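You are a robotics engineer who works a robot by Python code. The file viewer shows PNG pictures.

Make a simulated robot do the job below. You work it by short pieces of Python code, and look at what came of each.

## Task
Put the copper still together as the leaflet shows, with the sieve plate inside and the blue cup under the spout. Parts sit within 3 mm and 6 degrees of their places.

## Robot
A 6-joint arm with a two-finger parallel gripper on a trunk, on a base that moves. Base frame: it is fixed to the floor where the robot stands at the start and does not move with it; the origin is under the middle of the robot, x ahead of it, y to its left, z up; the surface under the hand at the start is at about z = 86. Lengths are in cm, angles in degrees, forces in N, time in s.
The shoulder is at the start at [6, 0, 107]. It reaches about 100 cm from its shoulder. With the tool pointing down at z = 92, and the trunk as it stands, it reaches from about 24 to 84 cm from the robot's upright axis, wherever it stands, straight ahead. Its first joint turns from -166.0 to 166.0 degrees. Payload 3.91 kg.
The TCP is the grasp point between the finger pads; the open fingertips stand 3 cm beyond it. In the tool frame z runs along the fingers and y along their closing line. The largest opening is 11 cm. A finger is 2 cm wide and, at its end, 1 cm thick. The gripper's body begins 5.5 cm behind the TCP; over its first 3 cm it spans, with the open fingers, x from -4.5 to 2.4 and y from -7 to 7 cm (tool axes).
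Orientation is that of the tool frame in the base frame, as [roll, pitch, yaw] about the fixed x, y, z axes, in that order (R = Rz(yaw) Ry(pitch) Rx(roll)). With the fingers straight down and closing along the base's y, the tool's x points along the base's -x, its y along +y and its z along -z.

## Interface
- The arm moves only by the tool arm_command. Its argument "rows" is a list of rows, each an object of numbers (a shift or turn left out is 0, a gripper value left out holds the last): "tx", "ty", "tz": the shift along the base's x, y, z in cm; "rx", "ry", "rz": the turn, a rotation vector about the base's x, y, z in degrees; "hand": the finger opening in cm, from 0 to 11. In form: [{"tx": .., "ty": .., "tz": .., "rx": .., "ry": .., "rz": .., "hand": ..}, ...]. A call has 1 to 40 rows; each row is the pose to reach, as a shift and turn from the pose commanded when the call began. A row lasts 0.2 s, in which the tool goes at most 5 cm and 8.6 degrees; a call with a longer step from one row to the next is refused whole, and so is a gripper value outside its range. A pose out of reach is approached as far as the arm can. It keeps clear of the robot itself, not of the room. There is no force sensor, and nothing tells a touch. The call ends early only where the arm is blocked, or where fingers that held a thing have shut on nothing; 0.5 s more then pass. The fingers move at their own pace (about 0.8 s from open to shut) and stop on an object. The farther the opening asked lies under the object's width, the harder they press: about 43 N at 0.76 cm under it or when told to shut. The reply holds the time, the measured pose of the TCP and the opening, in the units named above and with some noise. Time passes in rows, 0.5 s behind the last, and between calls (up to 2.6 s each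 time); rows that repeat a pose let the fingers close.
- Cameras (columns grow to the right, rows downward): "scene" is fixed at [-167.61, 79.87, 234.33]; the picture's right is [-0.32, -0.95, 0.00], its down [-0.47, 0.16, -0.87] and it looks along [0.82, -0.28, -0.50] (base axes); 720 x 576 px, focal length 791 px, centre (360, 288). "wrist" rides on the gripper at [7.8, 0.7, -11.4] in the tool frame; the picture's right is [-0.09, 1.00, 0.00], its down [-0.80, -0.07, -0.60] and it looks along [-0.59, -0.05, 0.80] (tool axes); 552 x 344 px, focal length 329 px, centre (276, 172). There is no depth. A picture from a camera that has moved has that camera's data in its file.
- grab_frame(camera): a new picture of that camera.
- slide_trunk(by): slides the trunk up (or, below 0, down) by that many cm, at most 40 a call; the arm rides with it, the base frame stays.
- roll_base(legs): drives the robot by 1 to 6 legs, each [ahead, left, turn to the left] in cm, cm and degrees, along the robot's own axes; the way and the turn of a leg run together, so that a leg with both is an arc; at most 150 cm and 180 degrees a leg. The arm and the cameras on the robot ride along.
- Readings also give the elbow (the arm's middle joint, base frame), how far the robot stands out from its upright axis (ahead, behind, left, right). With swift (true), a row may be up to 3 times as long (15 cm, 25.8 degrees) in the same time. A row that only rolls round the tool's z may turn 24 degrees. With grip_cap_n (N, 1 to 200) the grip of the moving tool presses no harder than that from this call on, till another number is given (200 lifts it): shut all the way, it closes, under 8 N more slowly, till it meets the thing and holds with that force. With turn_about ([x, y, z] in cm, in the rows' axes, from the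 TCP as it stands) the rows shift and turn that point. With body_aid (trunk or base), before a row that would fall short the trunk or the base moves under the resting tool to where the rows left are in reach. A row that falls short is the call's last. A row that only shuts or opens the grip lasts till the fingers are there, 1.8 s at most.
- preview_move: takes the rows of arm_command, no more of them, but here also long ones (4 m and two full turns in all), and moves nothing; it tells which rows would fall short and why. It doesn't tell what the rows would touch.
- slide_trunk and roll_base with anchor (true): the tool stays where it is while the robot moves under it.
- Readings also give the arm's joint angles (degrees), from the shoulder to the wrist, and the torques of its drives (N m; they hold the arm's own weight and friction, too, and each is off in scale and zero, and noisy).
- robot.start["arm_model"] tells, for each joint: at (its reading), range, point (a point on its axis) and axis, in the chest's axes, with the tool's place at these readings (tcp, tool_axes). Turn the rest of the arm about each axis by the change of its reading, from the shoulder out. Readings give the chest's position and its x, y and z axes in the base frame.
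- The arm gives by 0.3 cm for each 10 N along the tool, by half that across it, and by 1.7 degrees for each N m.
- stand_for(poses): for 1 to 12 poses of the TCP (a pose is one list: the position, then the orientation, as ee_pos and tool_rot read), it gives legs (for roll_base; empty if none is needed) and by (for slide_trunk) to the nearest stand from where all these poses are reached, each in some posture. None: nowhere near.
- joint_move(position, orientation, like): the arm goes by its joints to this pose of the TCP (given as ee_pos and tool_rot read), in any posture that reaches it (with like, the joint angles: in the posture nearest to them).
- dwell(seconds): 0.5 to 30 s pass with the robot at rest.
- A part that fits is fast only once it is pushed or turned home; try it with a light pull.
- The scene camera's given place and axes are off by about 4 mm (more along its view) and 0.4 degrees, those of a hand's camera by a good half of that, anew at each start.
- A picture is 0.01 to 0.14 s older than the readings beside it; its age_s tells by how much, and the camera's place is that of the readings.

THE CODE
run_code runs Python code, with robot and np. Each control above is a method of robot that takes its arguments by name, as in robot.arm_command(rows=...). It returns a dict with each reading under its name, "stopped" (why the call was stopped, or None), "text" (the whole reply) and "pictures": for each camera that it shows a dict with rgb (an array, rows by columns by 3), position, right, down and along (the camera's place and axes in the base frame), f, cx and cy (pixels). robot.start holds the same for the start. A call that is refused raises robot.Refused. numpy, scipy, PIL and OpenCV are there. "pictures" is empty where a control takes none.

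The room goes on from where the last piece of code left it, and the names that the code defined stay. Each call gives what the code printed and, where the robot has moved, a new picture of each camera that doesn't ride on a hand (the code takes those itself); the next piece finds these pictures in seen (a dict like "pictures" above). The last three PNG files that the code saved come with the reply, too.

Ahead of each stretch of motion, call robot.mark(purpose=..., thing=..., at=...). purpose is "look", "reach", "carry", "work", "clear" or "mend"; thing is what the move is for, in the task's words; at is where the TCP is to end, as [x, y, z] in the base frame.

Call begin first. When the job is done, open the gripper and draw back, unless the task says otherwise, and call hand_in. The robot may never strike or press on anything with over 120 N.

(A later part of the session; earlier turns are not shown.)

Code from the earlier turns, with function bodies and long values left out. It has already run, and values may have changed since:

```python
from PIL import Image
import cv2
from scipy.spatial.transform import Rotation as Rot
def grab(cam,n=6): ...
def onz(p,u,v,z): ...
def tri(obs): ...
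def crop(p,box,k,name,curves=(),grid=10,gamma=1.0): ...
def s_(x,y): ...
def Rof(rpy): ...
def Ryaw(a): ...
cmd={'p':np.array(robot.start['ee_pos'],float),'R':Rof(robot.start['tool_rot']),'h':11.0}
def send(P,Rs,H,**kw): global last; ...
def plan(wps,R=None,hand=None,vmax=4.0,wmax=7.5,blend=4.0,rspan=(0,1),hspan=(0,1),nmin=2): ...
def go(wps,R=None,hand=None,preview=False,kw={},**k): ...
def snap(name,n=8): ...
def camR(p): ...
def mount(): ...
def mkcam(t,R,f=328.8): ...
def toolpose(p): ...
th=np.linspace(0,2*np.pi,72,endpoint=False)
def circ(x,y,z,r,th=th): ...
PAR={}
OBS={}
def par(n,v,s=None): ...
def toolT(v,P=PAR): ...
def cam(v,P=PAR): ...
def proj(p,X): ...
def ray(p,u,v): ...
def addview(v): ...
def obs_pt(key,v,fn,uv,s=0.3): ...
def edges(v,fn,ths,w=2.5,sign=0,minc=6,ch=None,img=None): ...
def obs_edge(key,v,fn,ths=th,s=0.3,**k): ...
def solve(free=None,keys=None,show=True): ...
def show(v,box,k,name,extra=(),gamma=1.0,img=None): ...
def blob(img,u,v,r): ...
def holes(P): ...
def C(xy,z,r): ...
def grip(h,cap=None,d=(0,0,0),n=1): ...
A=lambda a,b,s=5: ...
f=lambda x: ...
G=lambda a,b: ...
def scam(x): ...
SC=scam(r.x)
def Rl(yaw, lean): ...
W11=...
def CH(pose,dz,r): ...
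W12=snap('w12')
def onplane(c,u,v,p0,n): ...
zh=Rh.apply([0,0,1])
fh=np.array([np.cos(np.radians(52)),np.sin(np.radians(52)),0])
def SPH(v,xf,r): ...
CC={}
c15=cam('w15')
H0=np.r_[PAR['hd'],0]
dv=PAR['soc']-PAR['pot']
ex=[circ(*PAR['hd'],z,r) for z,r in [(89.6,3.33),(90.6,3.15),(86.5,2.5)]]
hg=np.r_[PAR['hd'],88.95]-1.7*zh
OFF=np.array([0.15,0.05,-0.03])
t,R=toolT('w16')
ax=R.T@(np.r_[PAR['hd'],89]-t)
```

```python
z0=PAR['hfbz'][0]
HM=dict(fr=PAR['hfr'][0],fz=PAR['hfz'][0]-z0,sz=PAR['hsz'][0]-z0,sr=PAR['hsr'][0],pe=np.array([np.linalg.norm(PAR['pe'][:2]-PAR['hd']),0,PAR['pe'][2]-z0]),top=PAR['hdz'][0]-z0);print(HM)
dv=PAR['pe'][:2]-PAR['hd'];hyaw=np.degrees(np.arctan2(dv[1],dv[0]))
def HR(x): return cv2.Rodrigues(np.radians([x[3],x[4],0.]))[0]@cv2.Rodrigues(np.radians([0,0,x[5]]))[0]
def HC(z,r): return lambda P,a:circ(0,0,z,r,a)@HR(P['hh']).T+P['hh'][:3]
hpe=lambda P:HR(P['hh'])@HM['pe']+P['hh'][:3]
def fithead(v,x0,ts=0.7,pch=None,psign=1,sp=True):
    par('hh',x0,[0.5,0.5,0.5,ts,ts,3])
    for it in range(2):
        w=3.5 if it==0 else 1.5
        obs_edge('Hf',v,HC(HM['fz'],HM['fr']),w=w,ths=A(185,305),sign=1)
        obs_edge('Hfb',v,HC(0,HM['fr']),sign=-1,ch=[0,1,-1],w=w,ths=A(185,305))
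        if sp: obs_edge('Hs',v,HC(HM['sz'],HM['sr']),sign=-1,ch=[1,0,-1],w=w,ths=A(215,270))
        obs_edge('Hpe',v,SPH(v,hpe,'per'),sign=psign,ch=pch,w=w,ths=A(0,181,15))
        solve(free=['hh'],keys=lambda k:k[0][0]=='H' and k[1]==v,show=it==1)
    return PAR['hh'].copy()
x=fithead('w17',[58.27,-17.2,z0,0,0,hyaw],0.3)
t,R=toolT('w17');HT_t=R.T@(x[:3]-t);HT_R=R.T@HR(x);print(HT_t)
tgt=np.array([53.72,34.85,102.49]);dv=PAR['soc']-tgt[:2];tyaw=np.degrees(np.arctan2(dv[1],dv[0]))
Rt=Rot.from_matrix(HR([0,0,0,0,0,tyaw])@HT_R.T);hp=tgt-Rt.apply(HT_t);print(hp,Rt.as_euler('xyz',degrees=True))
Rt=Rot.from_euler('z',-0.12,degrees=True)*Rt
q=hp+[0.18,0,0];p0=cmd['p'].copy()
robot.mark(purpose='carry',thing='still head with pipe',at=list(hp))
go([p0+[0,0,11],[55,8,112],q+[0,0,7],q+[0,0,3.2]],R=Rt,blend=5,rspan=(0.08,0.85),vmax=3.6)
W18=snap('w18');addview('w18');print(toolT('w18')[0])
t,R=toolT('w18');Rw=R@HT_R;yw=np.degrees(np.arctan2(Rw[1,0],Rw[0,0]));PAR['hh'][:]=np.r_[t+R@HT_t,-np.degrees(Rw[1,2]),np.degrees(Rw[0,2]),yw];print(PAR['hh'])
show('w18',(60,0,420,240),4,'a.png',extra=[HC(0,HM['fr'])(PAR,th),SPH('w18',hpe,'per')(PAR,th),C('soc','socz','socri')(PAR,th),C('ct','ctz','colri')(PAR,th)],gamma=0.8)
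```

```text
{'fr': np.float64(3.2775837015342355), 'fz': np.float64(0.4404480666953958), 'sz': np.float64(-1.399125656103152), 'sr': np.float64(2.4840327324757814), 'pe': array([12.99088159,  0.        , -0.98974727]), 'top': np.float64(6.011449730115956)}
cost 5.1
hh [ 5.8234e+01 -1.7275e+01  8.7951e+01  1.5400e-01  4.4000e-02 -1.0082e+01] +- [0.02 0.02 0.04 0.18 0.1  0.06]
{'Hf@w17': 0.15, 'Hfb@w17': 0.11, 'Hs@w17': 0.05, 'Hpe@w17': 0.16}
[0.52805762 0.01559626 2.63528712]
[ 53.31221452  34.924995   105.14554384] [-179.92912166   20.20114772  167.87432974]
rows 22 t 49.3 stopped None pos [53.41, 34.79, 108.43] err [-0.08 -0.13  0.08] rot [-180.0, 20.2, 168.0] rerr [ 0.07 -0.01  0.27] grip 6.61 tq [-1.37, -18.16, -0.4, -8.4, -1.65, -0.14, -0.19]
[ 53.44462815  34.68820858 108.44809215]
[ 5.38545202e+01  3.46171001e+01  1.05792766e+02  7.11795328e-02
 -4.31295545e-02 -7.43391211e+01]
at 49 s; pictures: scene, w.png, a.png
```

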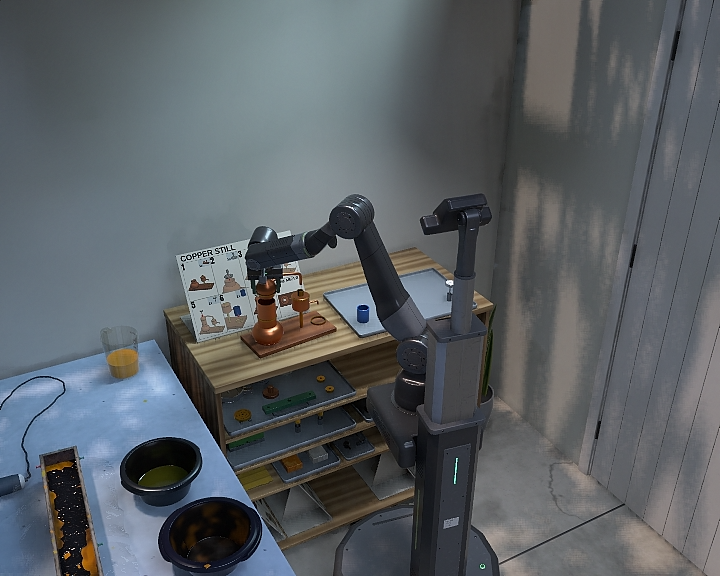

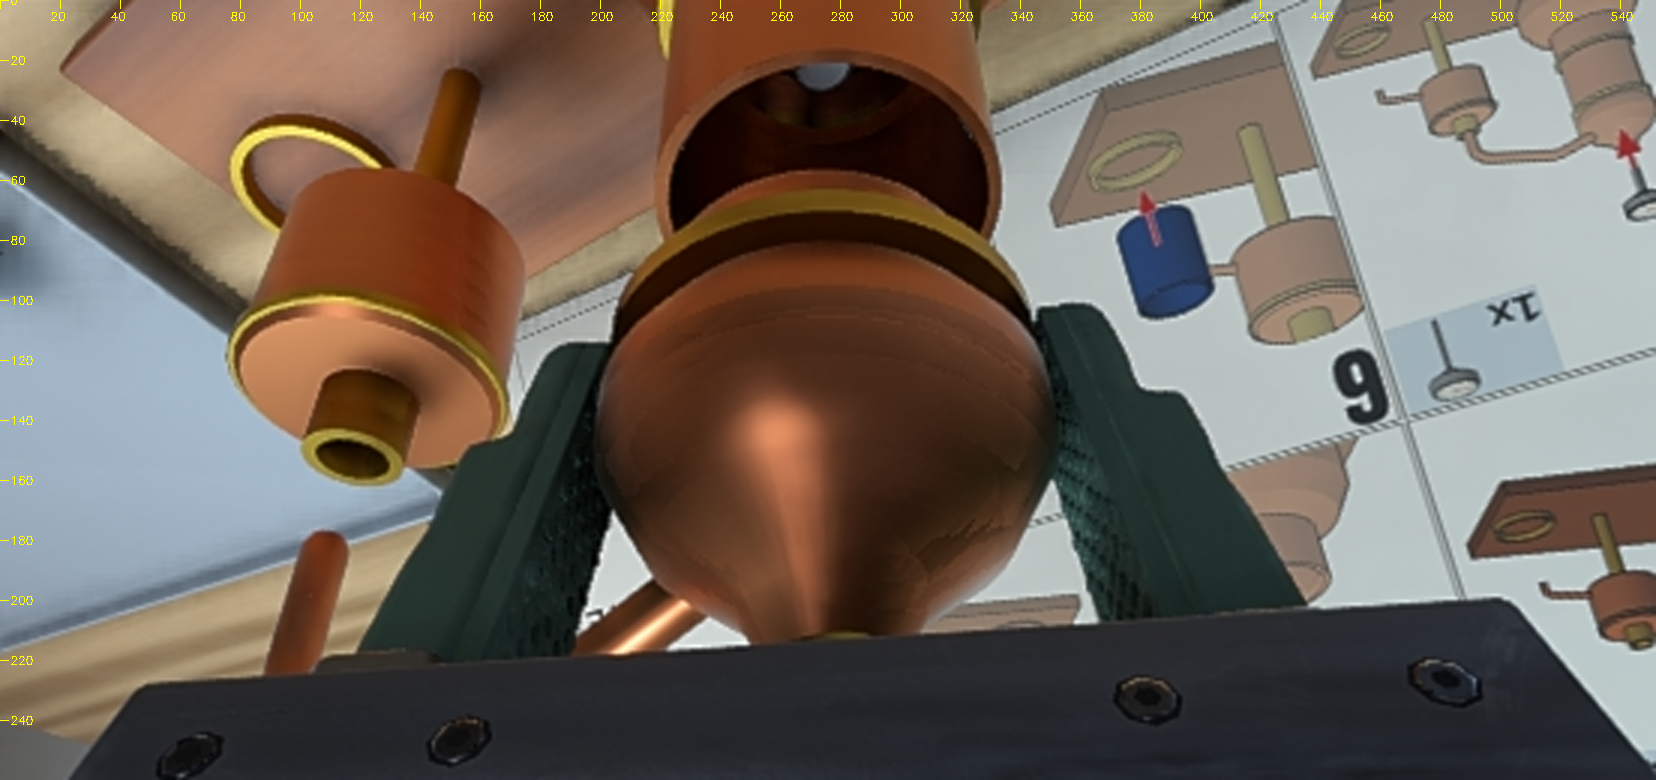

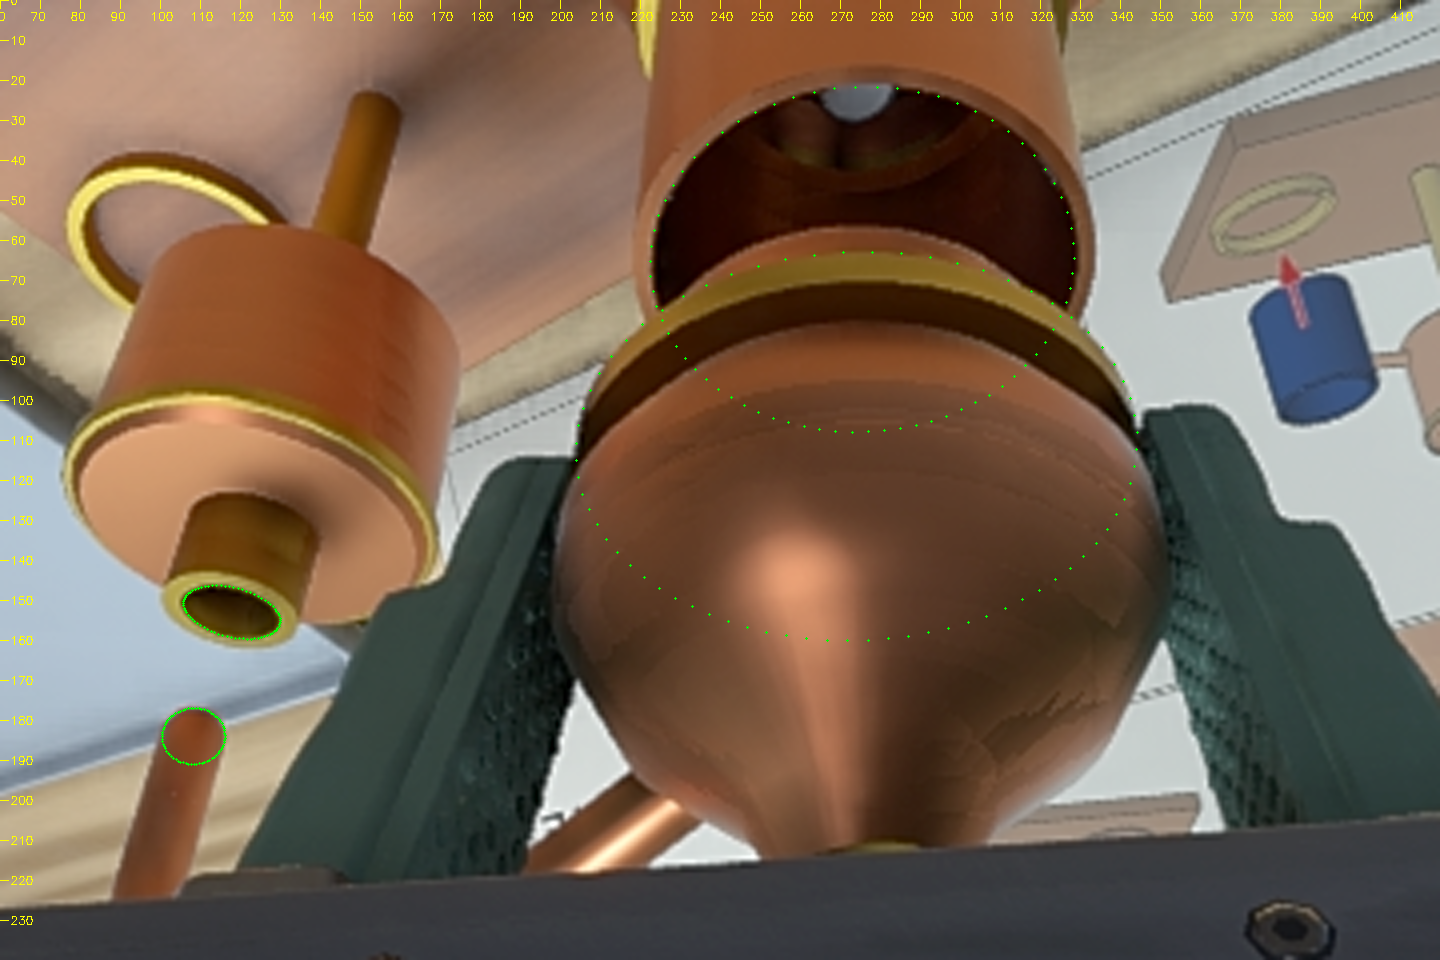

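```python
for k in [k for k in OBS if k[0][0]=='H']: del OBS[k]
for it in range(2):
    w=3 if it==0 else 1.5
    obs_edge('cti','w18',C('ct','ctz','colri'),sign=1,ch=[1,0,-1],w=w,ths=A(70,265))
    obs_edge('soci','w18',C('soc','socz','socri'),sign=1,w=w,ths=th[::2])
    obs_edge('ringo','w18',C('ring','ringz','ringro'),sign=-1,w=w,ths=A(140,320))
    obs_edge('ringi','w18',C('ring','ringz','ringri'),sign=1,w=w,ths=A(140,320))
    obs_pt('c1','w18',lambda P:np.r_[P['c1'],P['bz']],(60/3,70/3),0.7)
    solve(free=['n_w18'],keys=lambda k:k[1]=='w18',show=False)
import time;t0=time.time()
solve(show=['dr','dt','n_w18','pot','potz','ct','ctz','soc','socz','ring','ringz','ringri','bz','cup','cupz']);print(time.time()-t0)
t,R=toolT('w18');ho=t+R@HT_t;pe=ho+R@HT_R@HM['pe'];print('head',ho,'pipe end',pe)
```

```text
cost 232.3
dr [-0.089 -0.089 -0.137] +- [0.05 0.07 0.06]
dt [ 0.021 -0.032  0.026] +- [0.04 0.02 0.08]
cup [5.6803e+01 4.7000e-02] +- [0.05 0.04]
cupz [91.813] +- [0.09]
ring [59.004 15.808] +- [0.05 0.03]
ringz [88.553] +- [0.08]
ringri [2.388] +- [0.01]
bz [87.75] +- [0.13]
pot [53.708 34.907] +- [0.06 0.03]
potz [96.4] +- [0.09]
soc [57.183 22.336] +- [0.05 0.03]
socz [102.46] +- [0.08]
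ct [53.773 34.853] +- [0.06 0.03]
ctz [102.451] +- [0.09]
n_w18 [ 0.032 -0.008 -0.018 -0.042  0.022 -0.004] +- [0.03 0.03 0.03 0.05 0.06 0.06]
{'fing@tool': 0.27, 'holes@w0': 0.19, 'holes@w1': 0.07, 'holes@w2': 0.07, 'c3@w0': 0.04, 'c3@w1': 0.03, 'lf@w0': 0.4, 'lf@w1': 0.57, 'cupi@w0': 0.37, 'cupi@w1': 0.18, 'cupi@w2': 0.1, 'ringo@w0': 0.21, 'ringo@w1': 0.22, 'knob@w1': 0.19, 'knob@w2': 0.14, 'svedge@w2': 0.19, 'c1@w0': 0.05, 'c1@w4': 0.1, 'c2@w0': 0.2, 'c2@w4': 0.12, 'poti@w0': 0.16, 'soci@w0': 0.18, 'soco@w0': 0.17, 'ledi@w0': 0.24, 'ledo@w0': 0.19, 'poti@w4': 0.22, 'soci@w4': 0.13, 'soco@w4': 0.21, 'ledi@w4': 0.26, 'ledo@w4': 0.19, 'ringo@w4': 0.21, 'ringi@w4': 0.19, 'ringi@w0': 0.18, 'ringi@w1': 0.14, 'c2@w5': 0.11, 'poti@w5': 0.24, 'poto@w5': 0.11, 'soci@w5': 0.25, 'soco@w5': 0.26, 'ringo@w5': 0.11, 'ringi@w5': 0.47, 'c2@w6': 0.28, 'poti@w6': 0.15, 'poto@w6': 0.18, 'ringo@w6': 0.16, 'ringi@w6': 0.1, 'poti@w7': 0.17, 'colS@tool': 0.53, 'coli@w8': 0.18, 'colo@w8': 0.19, 'coli@w9': 0.15, 'colo@w9': 0.15, 'colb@w9': 0.17, 'poti@w11': 0.15, 'soci@w11': 0.18, 'soco@w11': 0.21, 'c2@w11': 0.21, 'lf@w2': 0.73, 'neck@w5': 0.14, 'neck@w6': 0.11, 'neck@w7': 0.11, 'neck@w4': 0.09, 'colf@w9': 0.17, 'colfb@w9': 0.11, 'c2@w12': 0.1, 'neck@w12': 0.11, 'ringo@w12': 0.06, 'ringi@w12': 0.11, 'cti@w14': 0.28, 'soci@w14': 0.19, 'soco@w14': 0.27, 'c2@w14': 0.28, 'hdi@w15': 0.28, 'hdo@w15': 0.36, 'hdo@w1': 0.21, 'hdf@w15': 0.08, 'hdf@w1': 0.19, 'hdfb@w15': 0.18, 'hdfb@w1': 0.36, 'hdpe@w1': 0.11, 'hdpe@w15': 0.1, 'hdf@w16': 0.16, 'hdfb@w16': 0.24, 'hds@w16': 0.06, 'hdpe@w16': 0.13, 'cti@w18': 0.18, 'soci@w18': 0.1, 'ringo@w18': 0.12, 'ringi@w18': 0.08, 'c1@w18': 0.08}
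7.418445348739624
head [ 53.88552128  34.60737993 105.77474189] pipe end [ 57.39173757  22.09900956 104.77989401]
at 49 s; pictures: none, as the robot has not moved
```

```python
p0=cmd['p'].copy();d=np.array([-0.15,0.23,0])
robot.mark(purpose='carry',thing='still head with pipe',at=list(p0+d+[0,0,-3.3]))
zs=[0.3,0.9,1.5,2.0,2.5,3.0,3.4,3.7]
send([p0+d+[0,0,-z] for z in zs],[cmd['R']]*len(zs),[None]*len(zs))
W19=snap('w19');par('n_w19',np.zeros(6),np.array([0.12]*3+[0.15]*3))
for it in range(2):
    w=3.5 if it==0 else 1.5
    obs_edge('soco','w19',C('soc','socz','socro'),sign=-1,w=w,ths=A(60,260,10),ch=[0,1,-0.5])
    obs_edge('ringo','w19',C('ring','ringz','ringro'),sign=-1,w=w,ths=A(140,320))
    obs_edge('ringi','w19',C('ring','ringz','ringri'),sign=1,w=w,ths=A(140,320))
    solve(free=['n_w19'],keys=lambda k:k[1]=='w19',show=it==1)
t,R=toolT('w19');ho=t+R@HT_t;pe=ho+R@HT_R@HM['pe'];print('head',ho,'pipe end',pe)
show('w19',(60,0,420,240),4,'a.png',extra=[circ(*ho,HM['fr'])],gamma=0.8)
S19=grab('scene',12);crop(S19,(235,260,345,355),10,'b.png')
```

```text
rows 8 t 51.1 stopped None pos [53.22, 35.13, 105.05] err [-0.12 -0.02  0.4 ] rot [179.9, 20.2, 167.9] rerr [ 0.16 -0.03  0.2 ] grip 6.61 tq [-2.1, -13.82, -0.34, -4.3, -0.36, 0.28, -0.13]
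cost 21.5
n_w19 [-0.13   0.004  0.025  0.088 -0.13   0.079] +- [0.06 0.05 0.03 0.06 0.1  0.13]
{'soco@w19': 0.45, 'ringo@w19': 0.22, 'ringi@w19': 0.24}
head [ 53.55181353  34.9596085  102.5072304 ] pipe end [ 57.06975845  22.45772283 101.47305323]
at 51 s; pictures: scene, w.png, a.png, b.png
```

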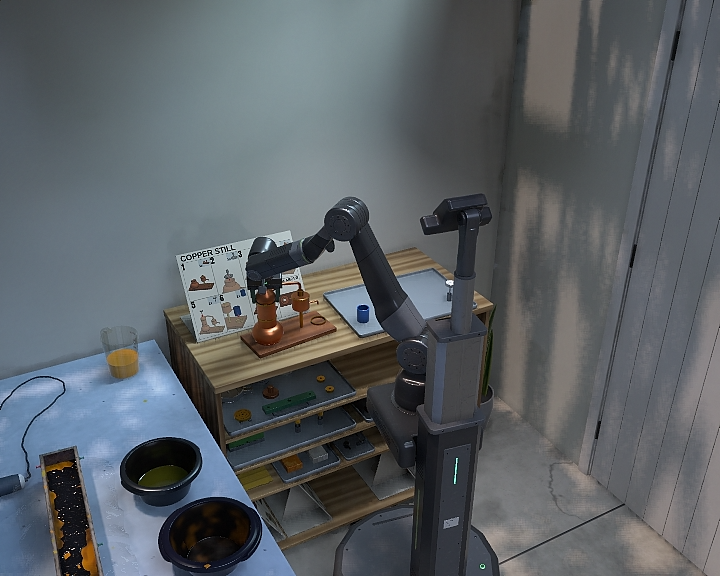

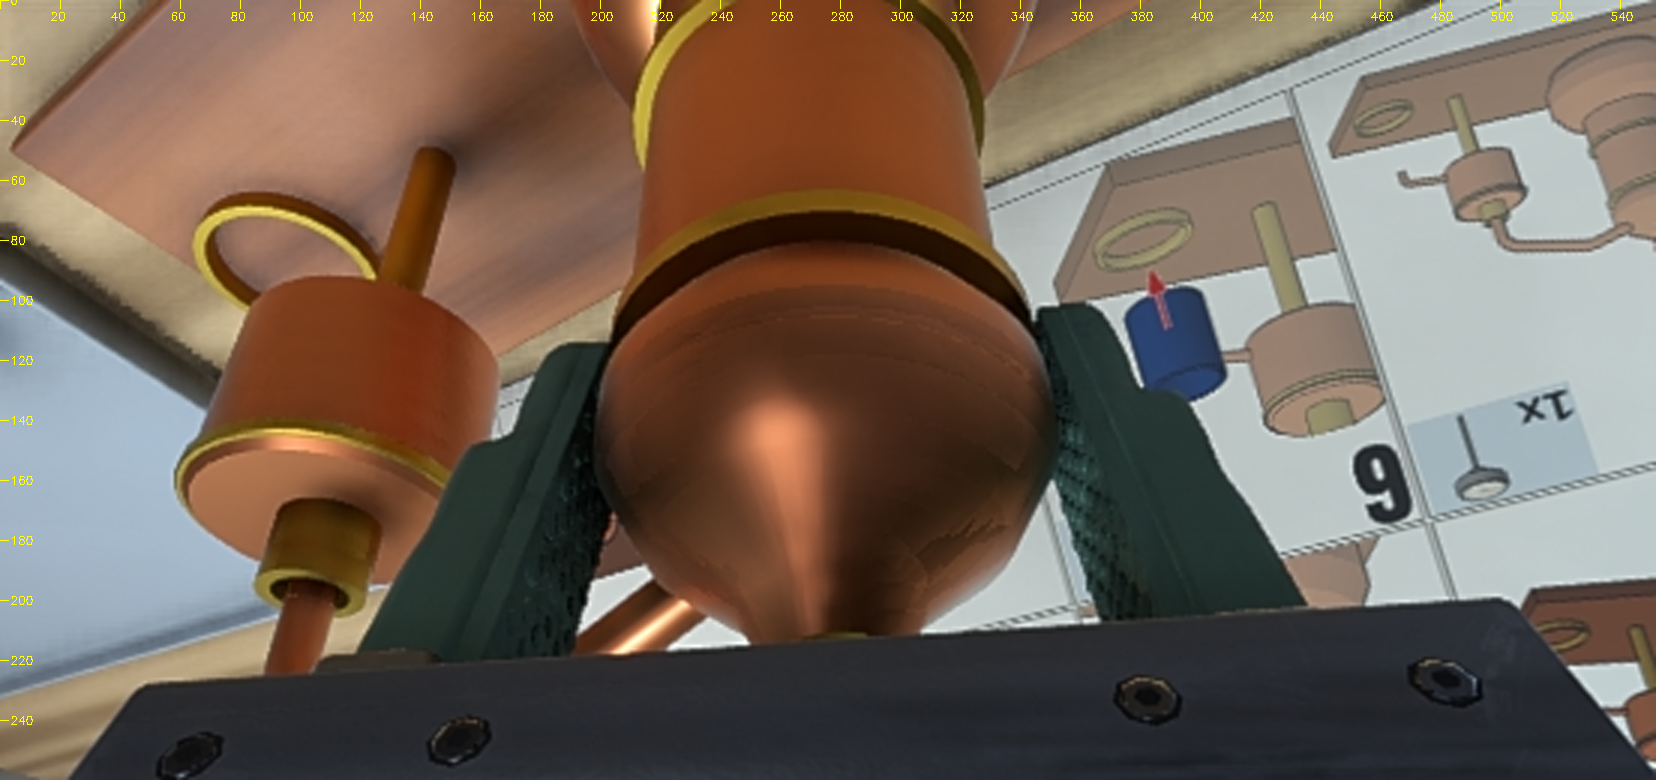

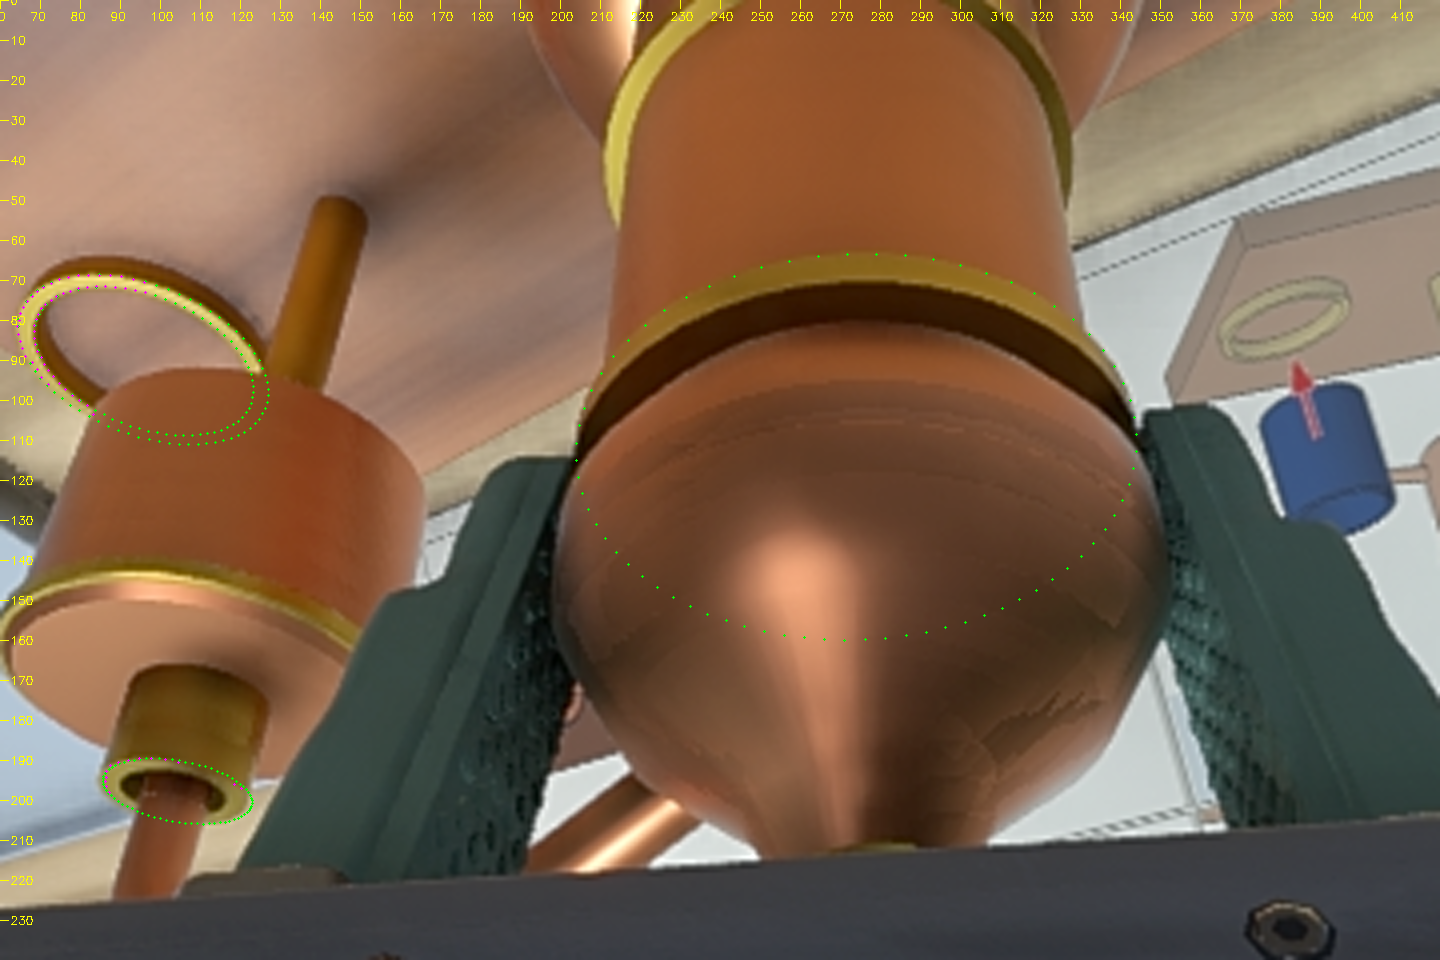

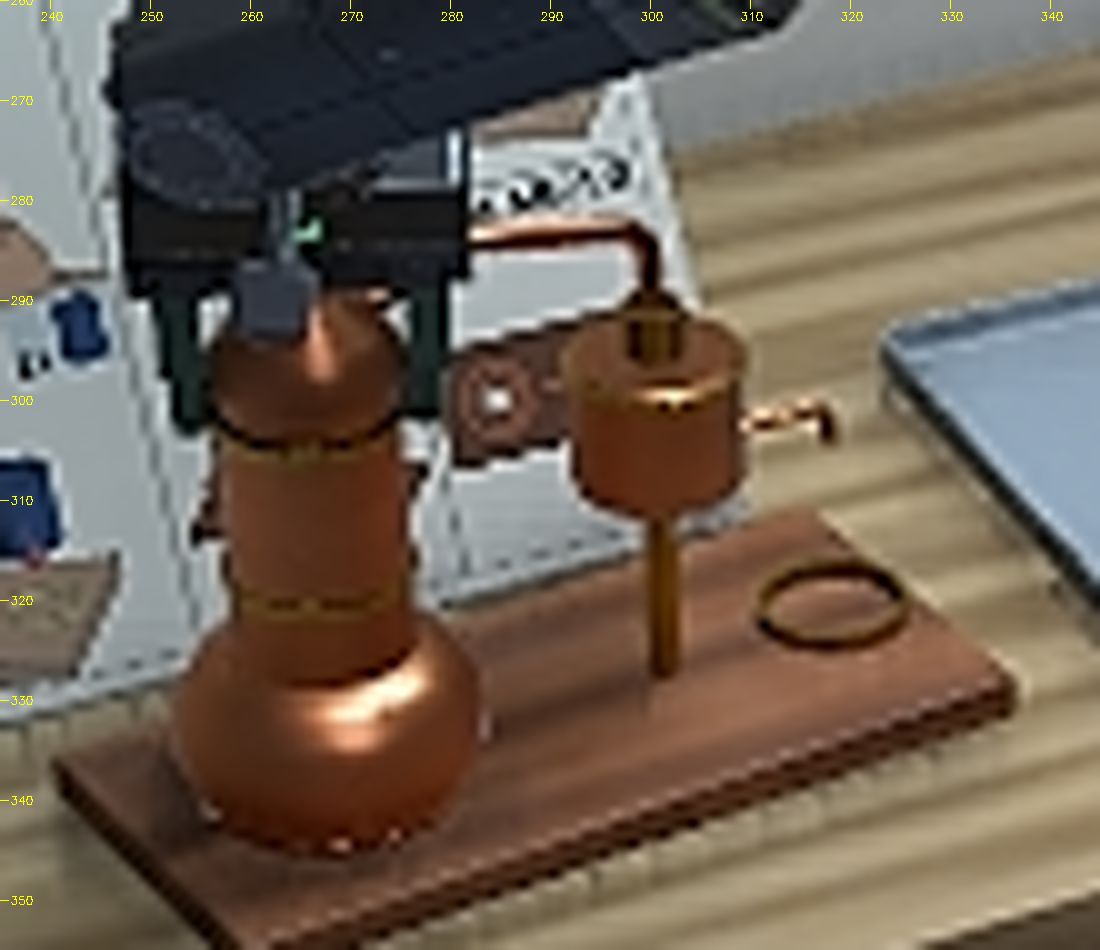

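```python
del OBS['soco','w19']
ctb=lambda P,a:circ(P['ct'][0],P['ct'][1],P['ctz'][0]+P['cflz'][0]-P['colz'][0],P['colro'][0],a)
par('sbz',100.5)
for it in range(2):
    w=3 if it==0 else 1.5
    obs_edge('ctb','w19',ctb,w=w,ths=A(85,250),sign=1,ch=[-0.5,1,-0.5])
    obs_edge('ctb','w14',ctb,w=w,ths=A(115,285),sign=1,ch=[-0.5,1,-0.5])
    obs_edge('soci','w19',C('soc','socz','socri'),sign=1,w=2,ths=A(30,250,10))
    obs_pt('c1','w19',lambda P:np.r_[P['c1'],P['bz']],(10/3,149/3),0.7)
    for v in('w18','w19','w14','w5','w4'): obs_edge('socb',v,C('soc','sbz','socro'),sign=1,w=w+1,ths=A(80,190,10),ch=[0.5,0,1])
    solve(free=['n_w19','sbz'] if it==0 else None,show=False if it==0 else ['n_w19','sbz','ct','ctz','pot','soc'])
t,R=toolT('w19');ho=t+R@HT_t;pe=ho+R@HT_R@HM['pe'];print('head',ho,'pipe end',pe)
x=fithead('w19',np.r_[ho,0,0,-74.3],0.3,sp=False) if False else None
show('w19',(60,0,420,240),4,'a.png',extra=[circ(*ho,HM['fr'])],gamma=0.8)
```

```text
cost 253.2
pot [53.698 34.902] +- [0.06 0.03]
soc [57.186 22.333] +- [0.05 0.03]
ct [53.746 34.86 ] +- [0.06 0.03]
ctz [102.474] +- [0.08]
n_w19 [ 0.046 -0.025 -0.079 -0.032  0.105 -0.083] +- [0.03 0.03 0.03 0.06 0.07 0.06]
sbz [100.671] +- [0.07]
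{'fing@tool': 0.27, 'holes@w0': 0.19, 'holes@w1': 0.07, 'holes@w2': 0.07, 'c3@w0': 0.04, 'c3@w1': 0.02, 'lf@w0': 0.39, 'lf@w1': 0.56, 'cupi@w0': 0.36, 'cupi@w1': 0.18, 'cupi@w2': 0.1, 'ringo@w0': 0.21, 'ringo@w1': 0.21, 'knob@w1': 0.19, 'knob@w2': 0.14, 'svedge@w2': 0.19, 'c1@w0': 0.07, 'c1@w4': 0.12, 'c2@w0': 0.19, 'c2@w4': 0.12, 'poti@w0': 0.16, 'soci@w0': 0.18, 'soco@w0': 0.17, 'ledi@w0': 0.24, 'ledo@w0': 0.19, 'poti@w4': 0.22, 'soci@w4': 0.12, 'soco@w4': 0.22, 'ledi@w4': 0.26, 'ledo@w4': 0.19, 'ringo@w4': 0.22, 'ringi@w4': 0.2, 'ringi@w0': 0.19, 'ringi@w1': 0.13, 'c2@w5': 0.08, 'poti@w5': 0.24, 'poto@w5': 0.11, 'soci@w5': 0.27, 'soco@w5': 0.24, 'ringo@w5': 0.11, 'ringi@w5': 0.46, 'c2@w6': 0.26, 'poti@w6': 0.15, 'poto@w6': 0.17, 'ringo@w6': 0.16, 'ringi@w6': 0.09, 'poti@w7': 0.16, 'colS@tool': 0.51, 'coli@w8': 0.18, 'colo@w8': 0.19, 'coli@w9': 0.15, 'colo@w9': 0.16, 'colb@w9': 0.16, 'poti@w11': 0.16, 'soci@w11': 0.19, 'soco@w11': 0.21, 'c2@w11': 0.2, 'lf@w2': 0.72, 'neck@w5': 0.13, 'neck@w6': 0.11, 'neck@w7': 0.11, 'neck@w4': 0.09, 'colf@w9': 0.17, 'colfb@w9': 0.11, 'c2@w12': 0.07, 'neck@w12': 0.11, 'ringo@w12': 0.06, 'ringi@w12': 0.11, 'cti@w14': 0.3, 'soci@w14': 0.18, 'soco@w14': 0.28, 'c2@w14': 0.2, 'hdi@w15': 0.28, 'hdo@w15': 0.36, 'hdo@w1': 0.21, 'hdf@w15': 0.09, 'hdf@w1': 0.19, 'hdfb@w15': 0.18, 'hdfb@w1': 0.36, 'hdpe@w1': 0.1, 'hdpe@w15': 0.1, 'hdf@w16': 0.16, 'hdfb@w16': 0.24, 'hds@w16': 0.06, 'hdpe@w16': 0.13, 'cti@w18': 0.18, 'soci@w18': 0.13, 'ringo@w18': 0.12, 'ringi@w18': 0.08, 'c1@w18': 0.07, 'ringo@w19': 0.24, 'ringi@w19': 0.21, 'ctb@w19': 0.14, 'ctb@w14': 0.13, 'soci@w19': 0.1, 'c1@w19': 0.17, 'socb@w18': 0.24, 'socb@w19': 0.1, 'socb@w14': 0.14, 'socb@w5': 0.14, 'socb@w4': 0.17}
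head [ 53.71666394  34.9232459  102.40191831] pipe end [ 57.19497654  22.40930598 101.37954205]
at 51 s; pictures: a.png
```

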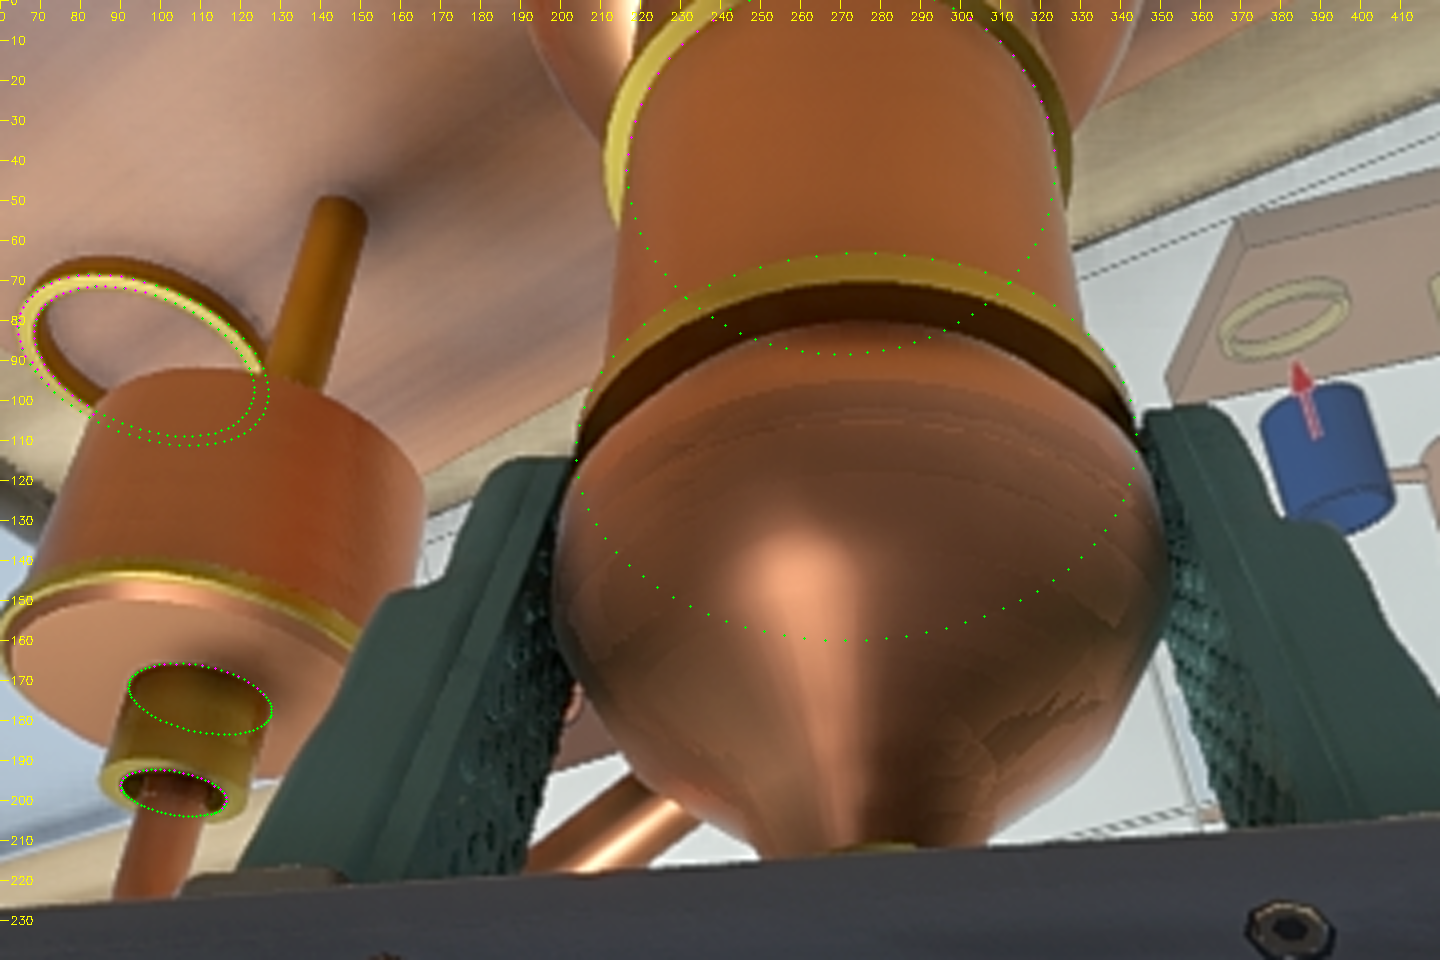

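```python
HO=ho.copy()
p0=cmd['p']+[0,0,0.35];zt=Rt.apply([0,0,1])
robot.mark(purpose='clear',thing='still head with pipe',at=list(p0-11.5*zt))
ss=(0.8,2.8,5.5,8.2,10.4,11.5)
send([p0]*3+[p0-s*zt for s in ss],[Rt]*9,[None]+[8.8]*8)
W20=snap('w20');addview('w20');crop(W20,(0,0,552,230),3,'a.png',grid=20)
Rm=Rl(-15,15);zm=Rm.apply([0,0,1]);fm=np.array([np.cos(np.radians(-15)),np.sin(np.radians(-15)),0])
mg=np.array([60.7,-35.2,93.5])-2.0*zm;mpre=mg-9*zm-1.5*fm;print(mg,mpre)
robot.mark(purpose='reach',thing='thermometer',at=list(mg))
go([[50,15,116],mpre],R=Rm,hand=6.5,blend=10)
W21=snap('w21');addview('w21')
a=[cv2.resize(W12['rgb'][150:200,95:150],None,fx=12,fy=12,interpolation=cv2.INTER_CUBIC),cv2.resize(W11['rgb'][117:167,105:160],None,fx=12,fy=12,interpolation=cv2.INTER_CUBIC)]
Image.fromarray(np.concatenate(a,1)).save('b.png')
```

```text
rows 9 t 53.7 stopped None pos [49.15, 35.86, 115.9] err [-0.31 -0.15  0.11] rot [-180.0, 20.2, 168.0] rerr [ 0.07 -0.01  0.27] grip 8.82 tq [-0.75, -15.84, -0.68, -8.54, -1.39, -0.11, -0.06]
[ 60.2        -35.0660254   95.43185165] [ 56.50111126 -34.07491115 104.12518409]
rows 21 t 59.0 stopped None pos [56.32, -34.06, 104.01] err [-0.18  0.01 -0.12] rot [-180.0, 15.1, 165.2] rerr [-0.03 -0.1   0.2 ] grip 6.51 tq [-1.92, -19.66, -0.65, -8.2, -1.15, -0.3, -0.2]
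at 59 s; pictures: scene, a.png, w.png, b.png
```

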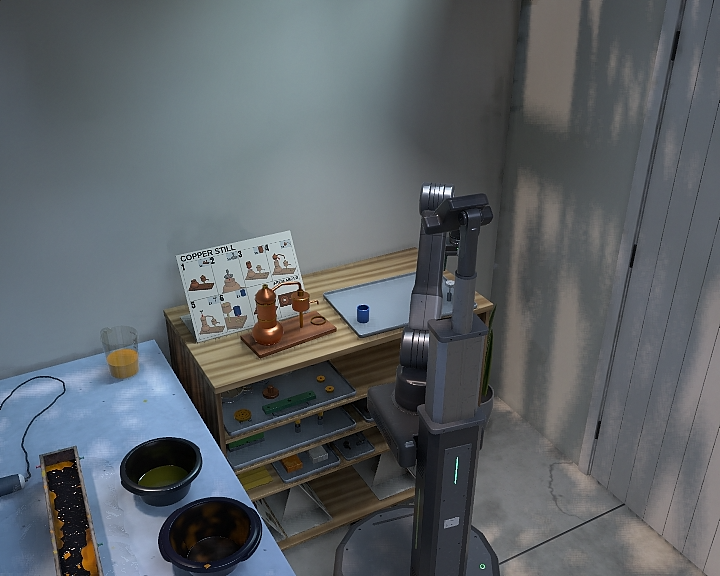

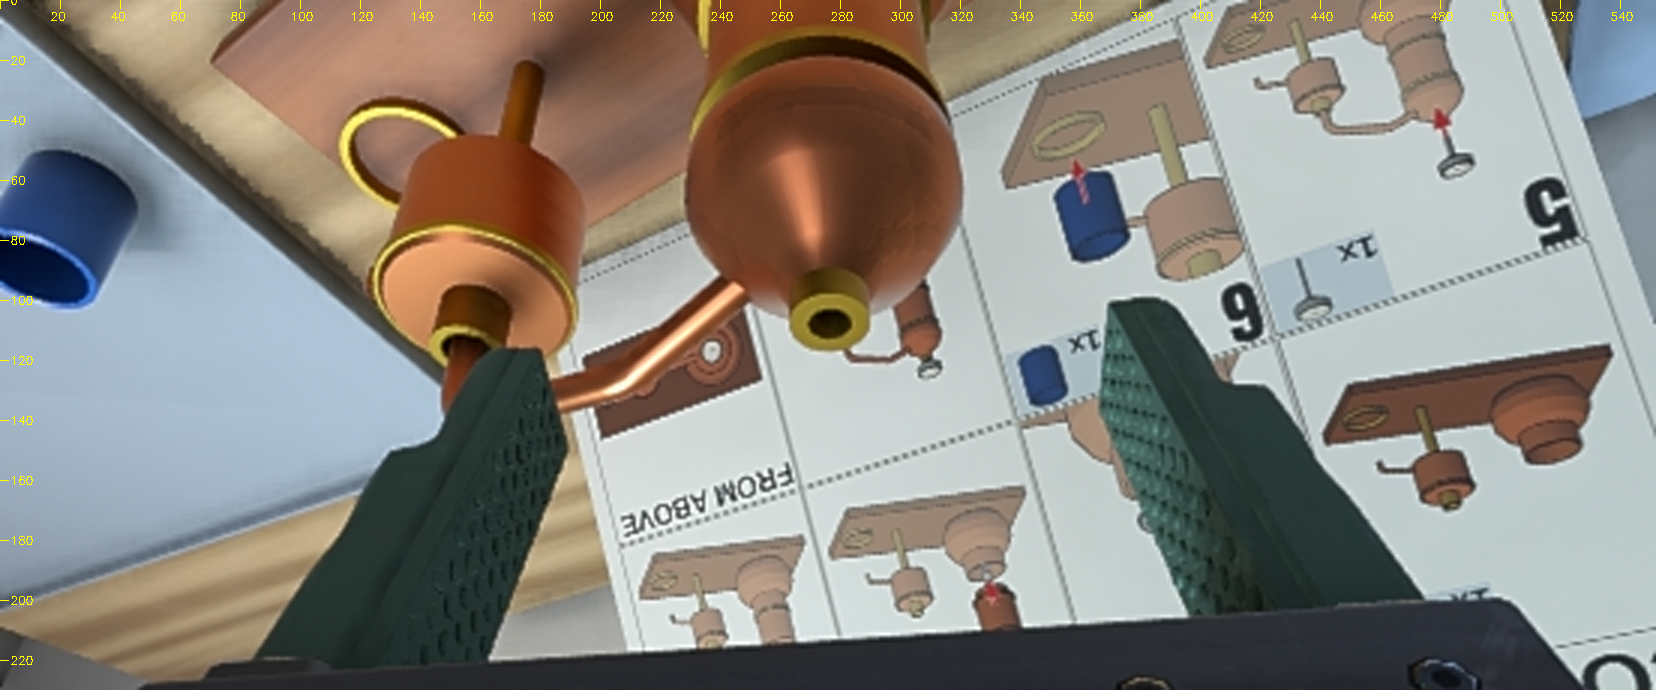

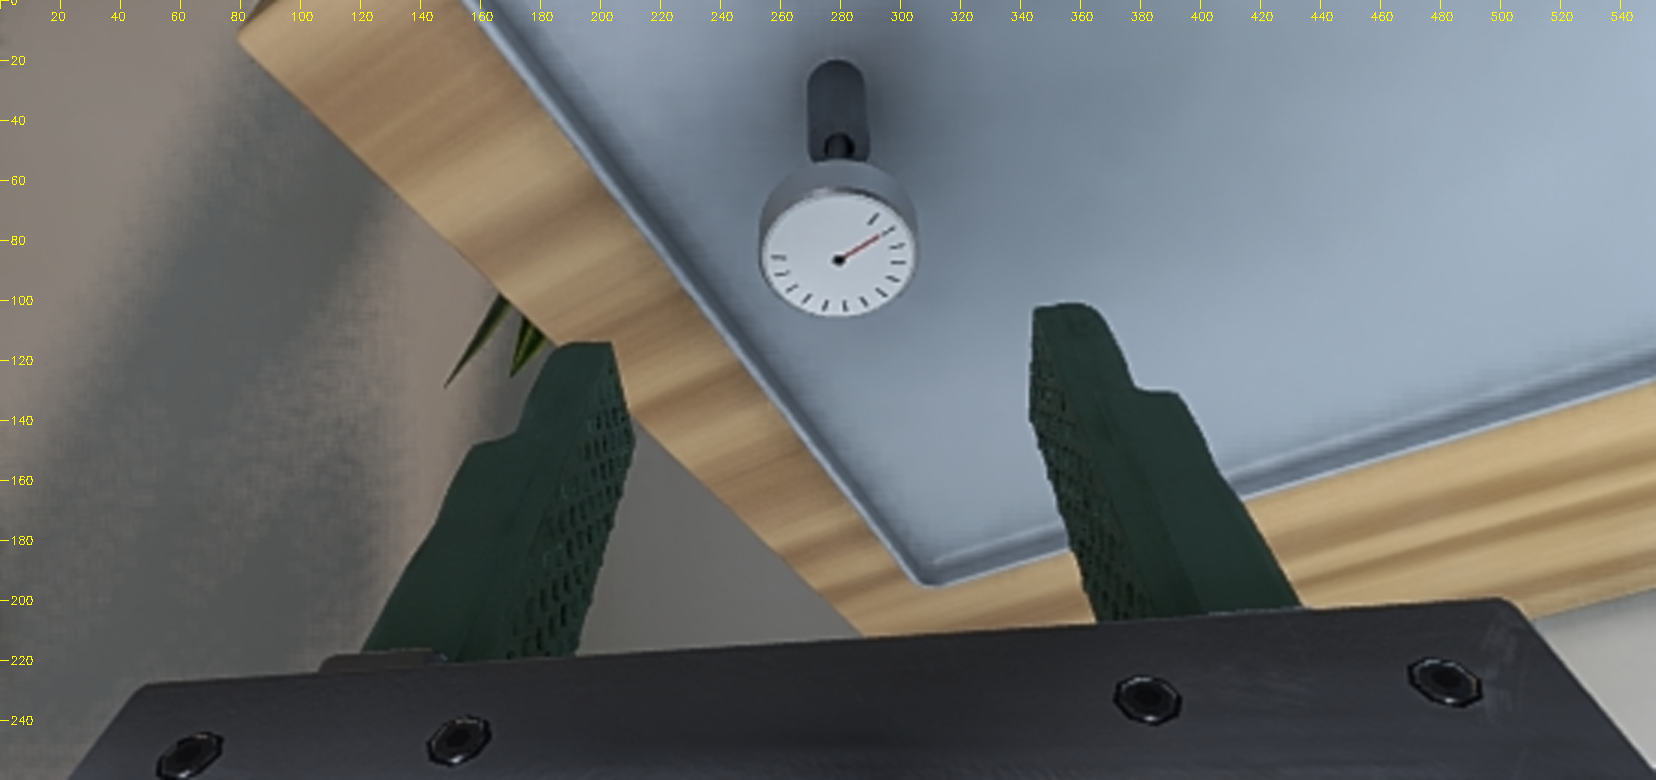

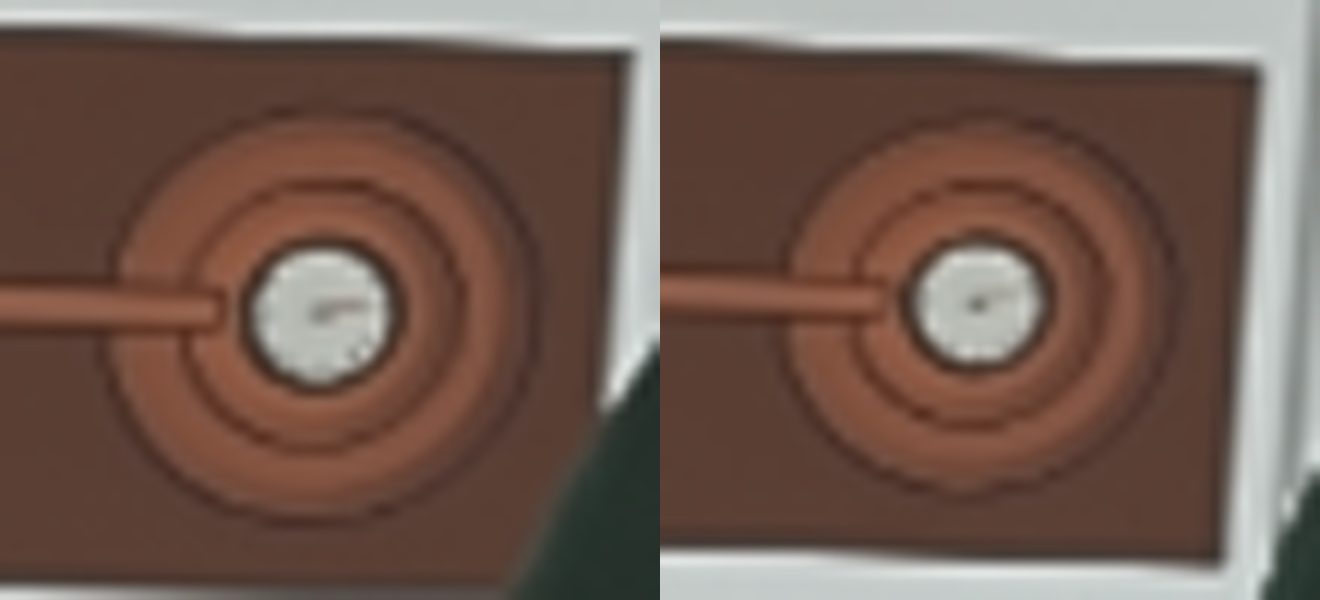

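```python
par('ht',HO[:2]);par('htz',108.45,0.06)
for it in range(2):
    w=3 if it==0 else 1.5
    obs_edge('hti','w20',C('ht','htz','hdri'),sign=1,w=w,ths=th[::3])
    obs_edge('hto','w20',C('ht','htz','hdro'),sign=-1,ch=[0.6,0.6,-1],w=w,ths=th[::2],minc=8)
    obs_edge('htf','w20',lambda P,a:circ(*P['ht'],P['htz'][0]+P['hfz'][0]-P['hdz'][0],P['hfr'][0],a),sign=1,w=w,ths=A(115,230))
    obs_edge('ringo','w20',C('ring','ringz','ringro'),sign=-1,w=w,ths=A(150,320))
    obs_edge('ringi','w20',C('ring','ringz','ringri'),sign=1,w=w,ths=A(150,320))
    obs_edge('socb','w20',C('soc','sbz','socro'),sign=1,w=w,ths=A(80,190,10),ch=[0.5,0,1])
    obs_edge('cupi','w20',C('cup','cupz','cupri'),sign=1,ch=[-1,0,1],w=w,minc=15)
    obs_pt('c1','w20',lambda P:np.r_[P['c1'],P['bz']],(210/3,60/3),0.7)
    solve(free=['n_w20','ht','htz'] if it==0 else None,show=False)
for n in ['n_w20','ht','htz','ct','pot','cup','cupz','dr','dt']: print(n,PAR[n].round(3))
c21=cam('w21')
D,r=tri([(c21,839/3,260.5/3),(SC,450.2,282.5)]);print(D,r)
print('holder base',onz(c21,279,28.5,86.45))
crop(c21,(245,10,315,115),11,'a.png',gamma=0.6)
```

```text
n_w20 [-0.013  0.008 -0.006 -0.035 -0.008  0.091]
ht [53.582 34.914]
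htz [108.441]
ct [53.737 34.86 ]
pot [53.691 34.901]
cup [5.6798e+01 4.7000e-02]
cupz [91.849]
dr [-0.072 -0.075 -0.174]
dt [ 0.027 -0.031  0.004]
[ 60.30371197 -34.90635786  94.20998772] [array([1.25, 0.41]), array([0.26, 0.09])]
holder base [ 60.19119318 -34.77828244  86.45      ]
at 59 s; pictures: a.png
```

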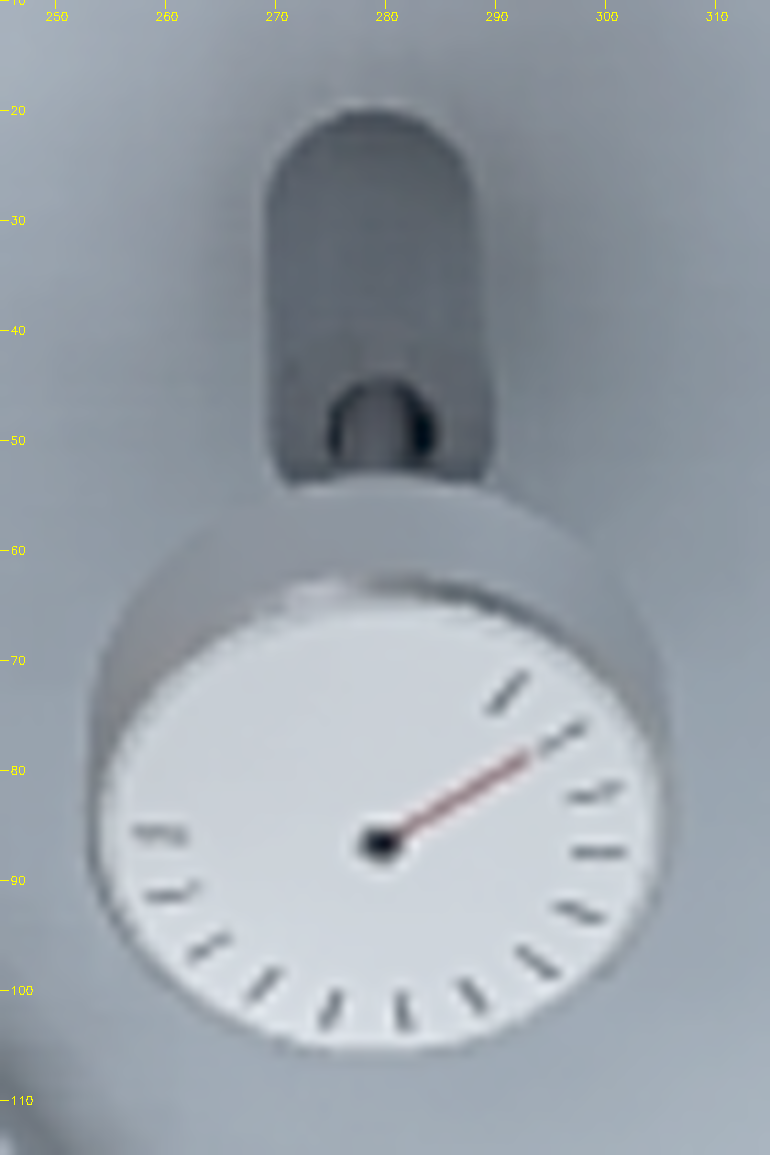

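```python
tk=[(161,833),(173,893),(209,949),(263,986),(332,1011),(402,1013),(473,997),(537,963),(581,912),(599,852),(595,794),(561,738),(508,694),(381,845)]
tk=np.array([(245+x/11,10+y/11) for x,y in tk])
ta=np.radians(np.arange(-120,121,20))
def TK(n): return lambda P:np.r_[circ(0,0,0,P['tkr'][0],ta),[[0,0,0.02]]]@HR(P[n]).T+P[n][:3]
par('tkr',1.25);par('tm',[60.3,-34.9,94.2,0,0,15],[1,1,1,5,5,30])
obs_pt('Ttk','w21',TK('tm'),tk,0.3)
OBS['TS','tool']=(lambda P,c:proj(SC,P['tm'][:3])-[450.2,282.5],0.8)
solve(free=['tm','tkr'],keys=lambda k:k[0][0]=='T')
mg=PAR['tm'][:3]+[0,0,-0.6]-2.0*zm;print(mg)
robot.mark(purpose='reach',thing='thermometer',at=list(mg))
go([mg-4.5*zm+[0.17,0,0.05],mg+[0.17,0,0.05]],hand=5.8,vmax=2.6)
W22=snap('w22');addview('w22')
show('w22',(215,30,335,190),7,'a.png',extra=[TK('tm')(PAR)],gamma=0.7)
```

```text
cost 3.3
tkr [1.402] +- [0.04]
tm [ 60.242 -34.982  94.202   2.178   1.138   7.399] +- [0.34 0.1  0.46 0.75 0.78 0.44]
{'Ttk@w21': 0.14, 'TS@tool': 0.38}
[ 59.74230055 -34.8475486   95.53376773]
rows 6 t 60.5 stopped None pos [59.8, -34.97, 95.75] err [-0.11 -0.12  0.17] rot [179.9, 15.0, 165.2] rerr [ 0.09 -0.02  0.23] grip 5.84 tq [-0.91, -21.08, -1.09, -6.92, -0.89, -0.34, -0.15]
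at 61 s; pictures: scene, w.png, a.png
```

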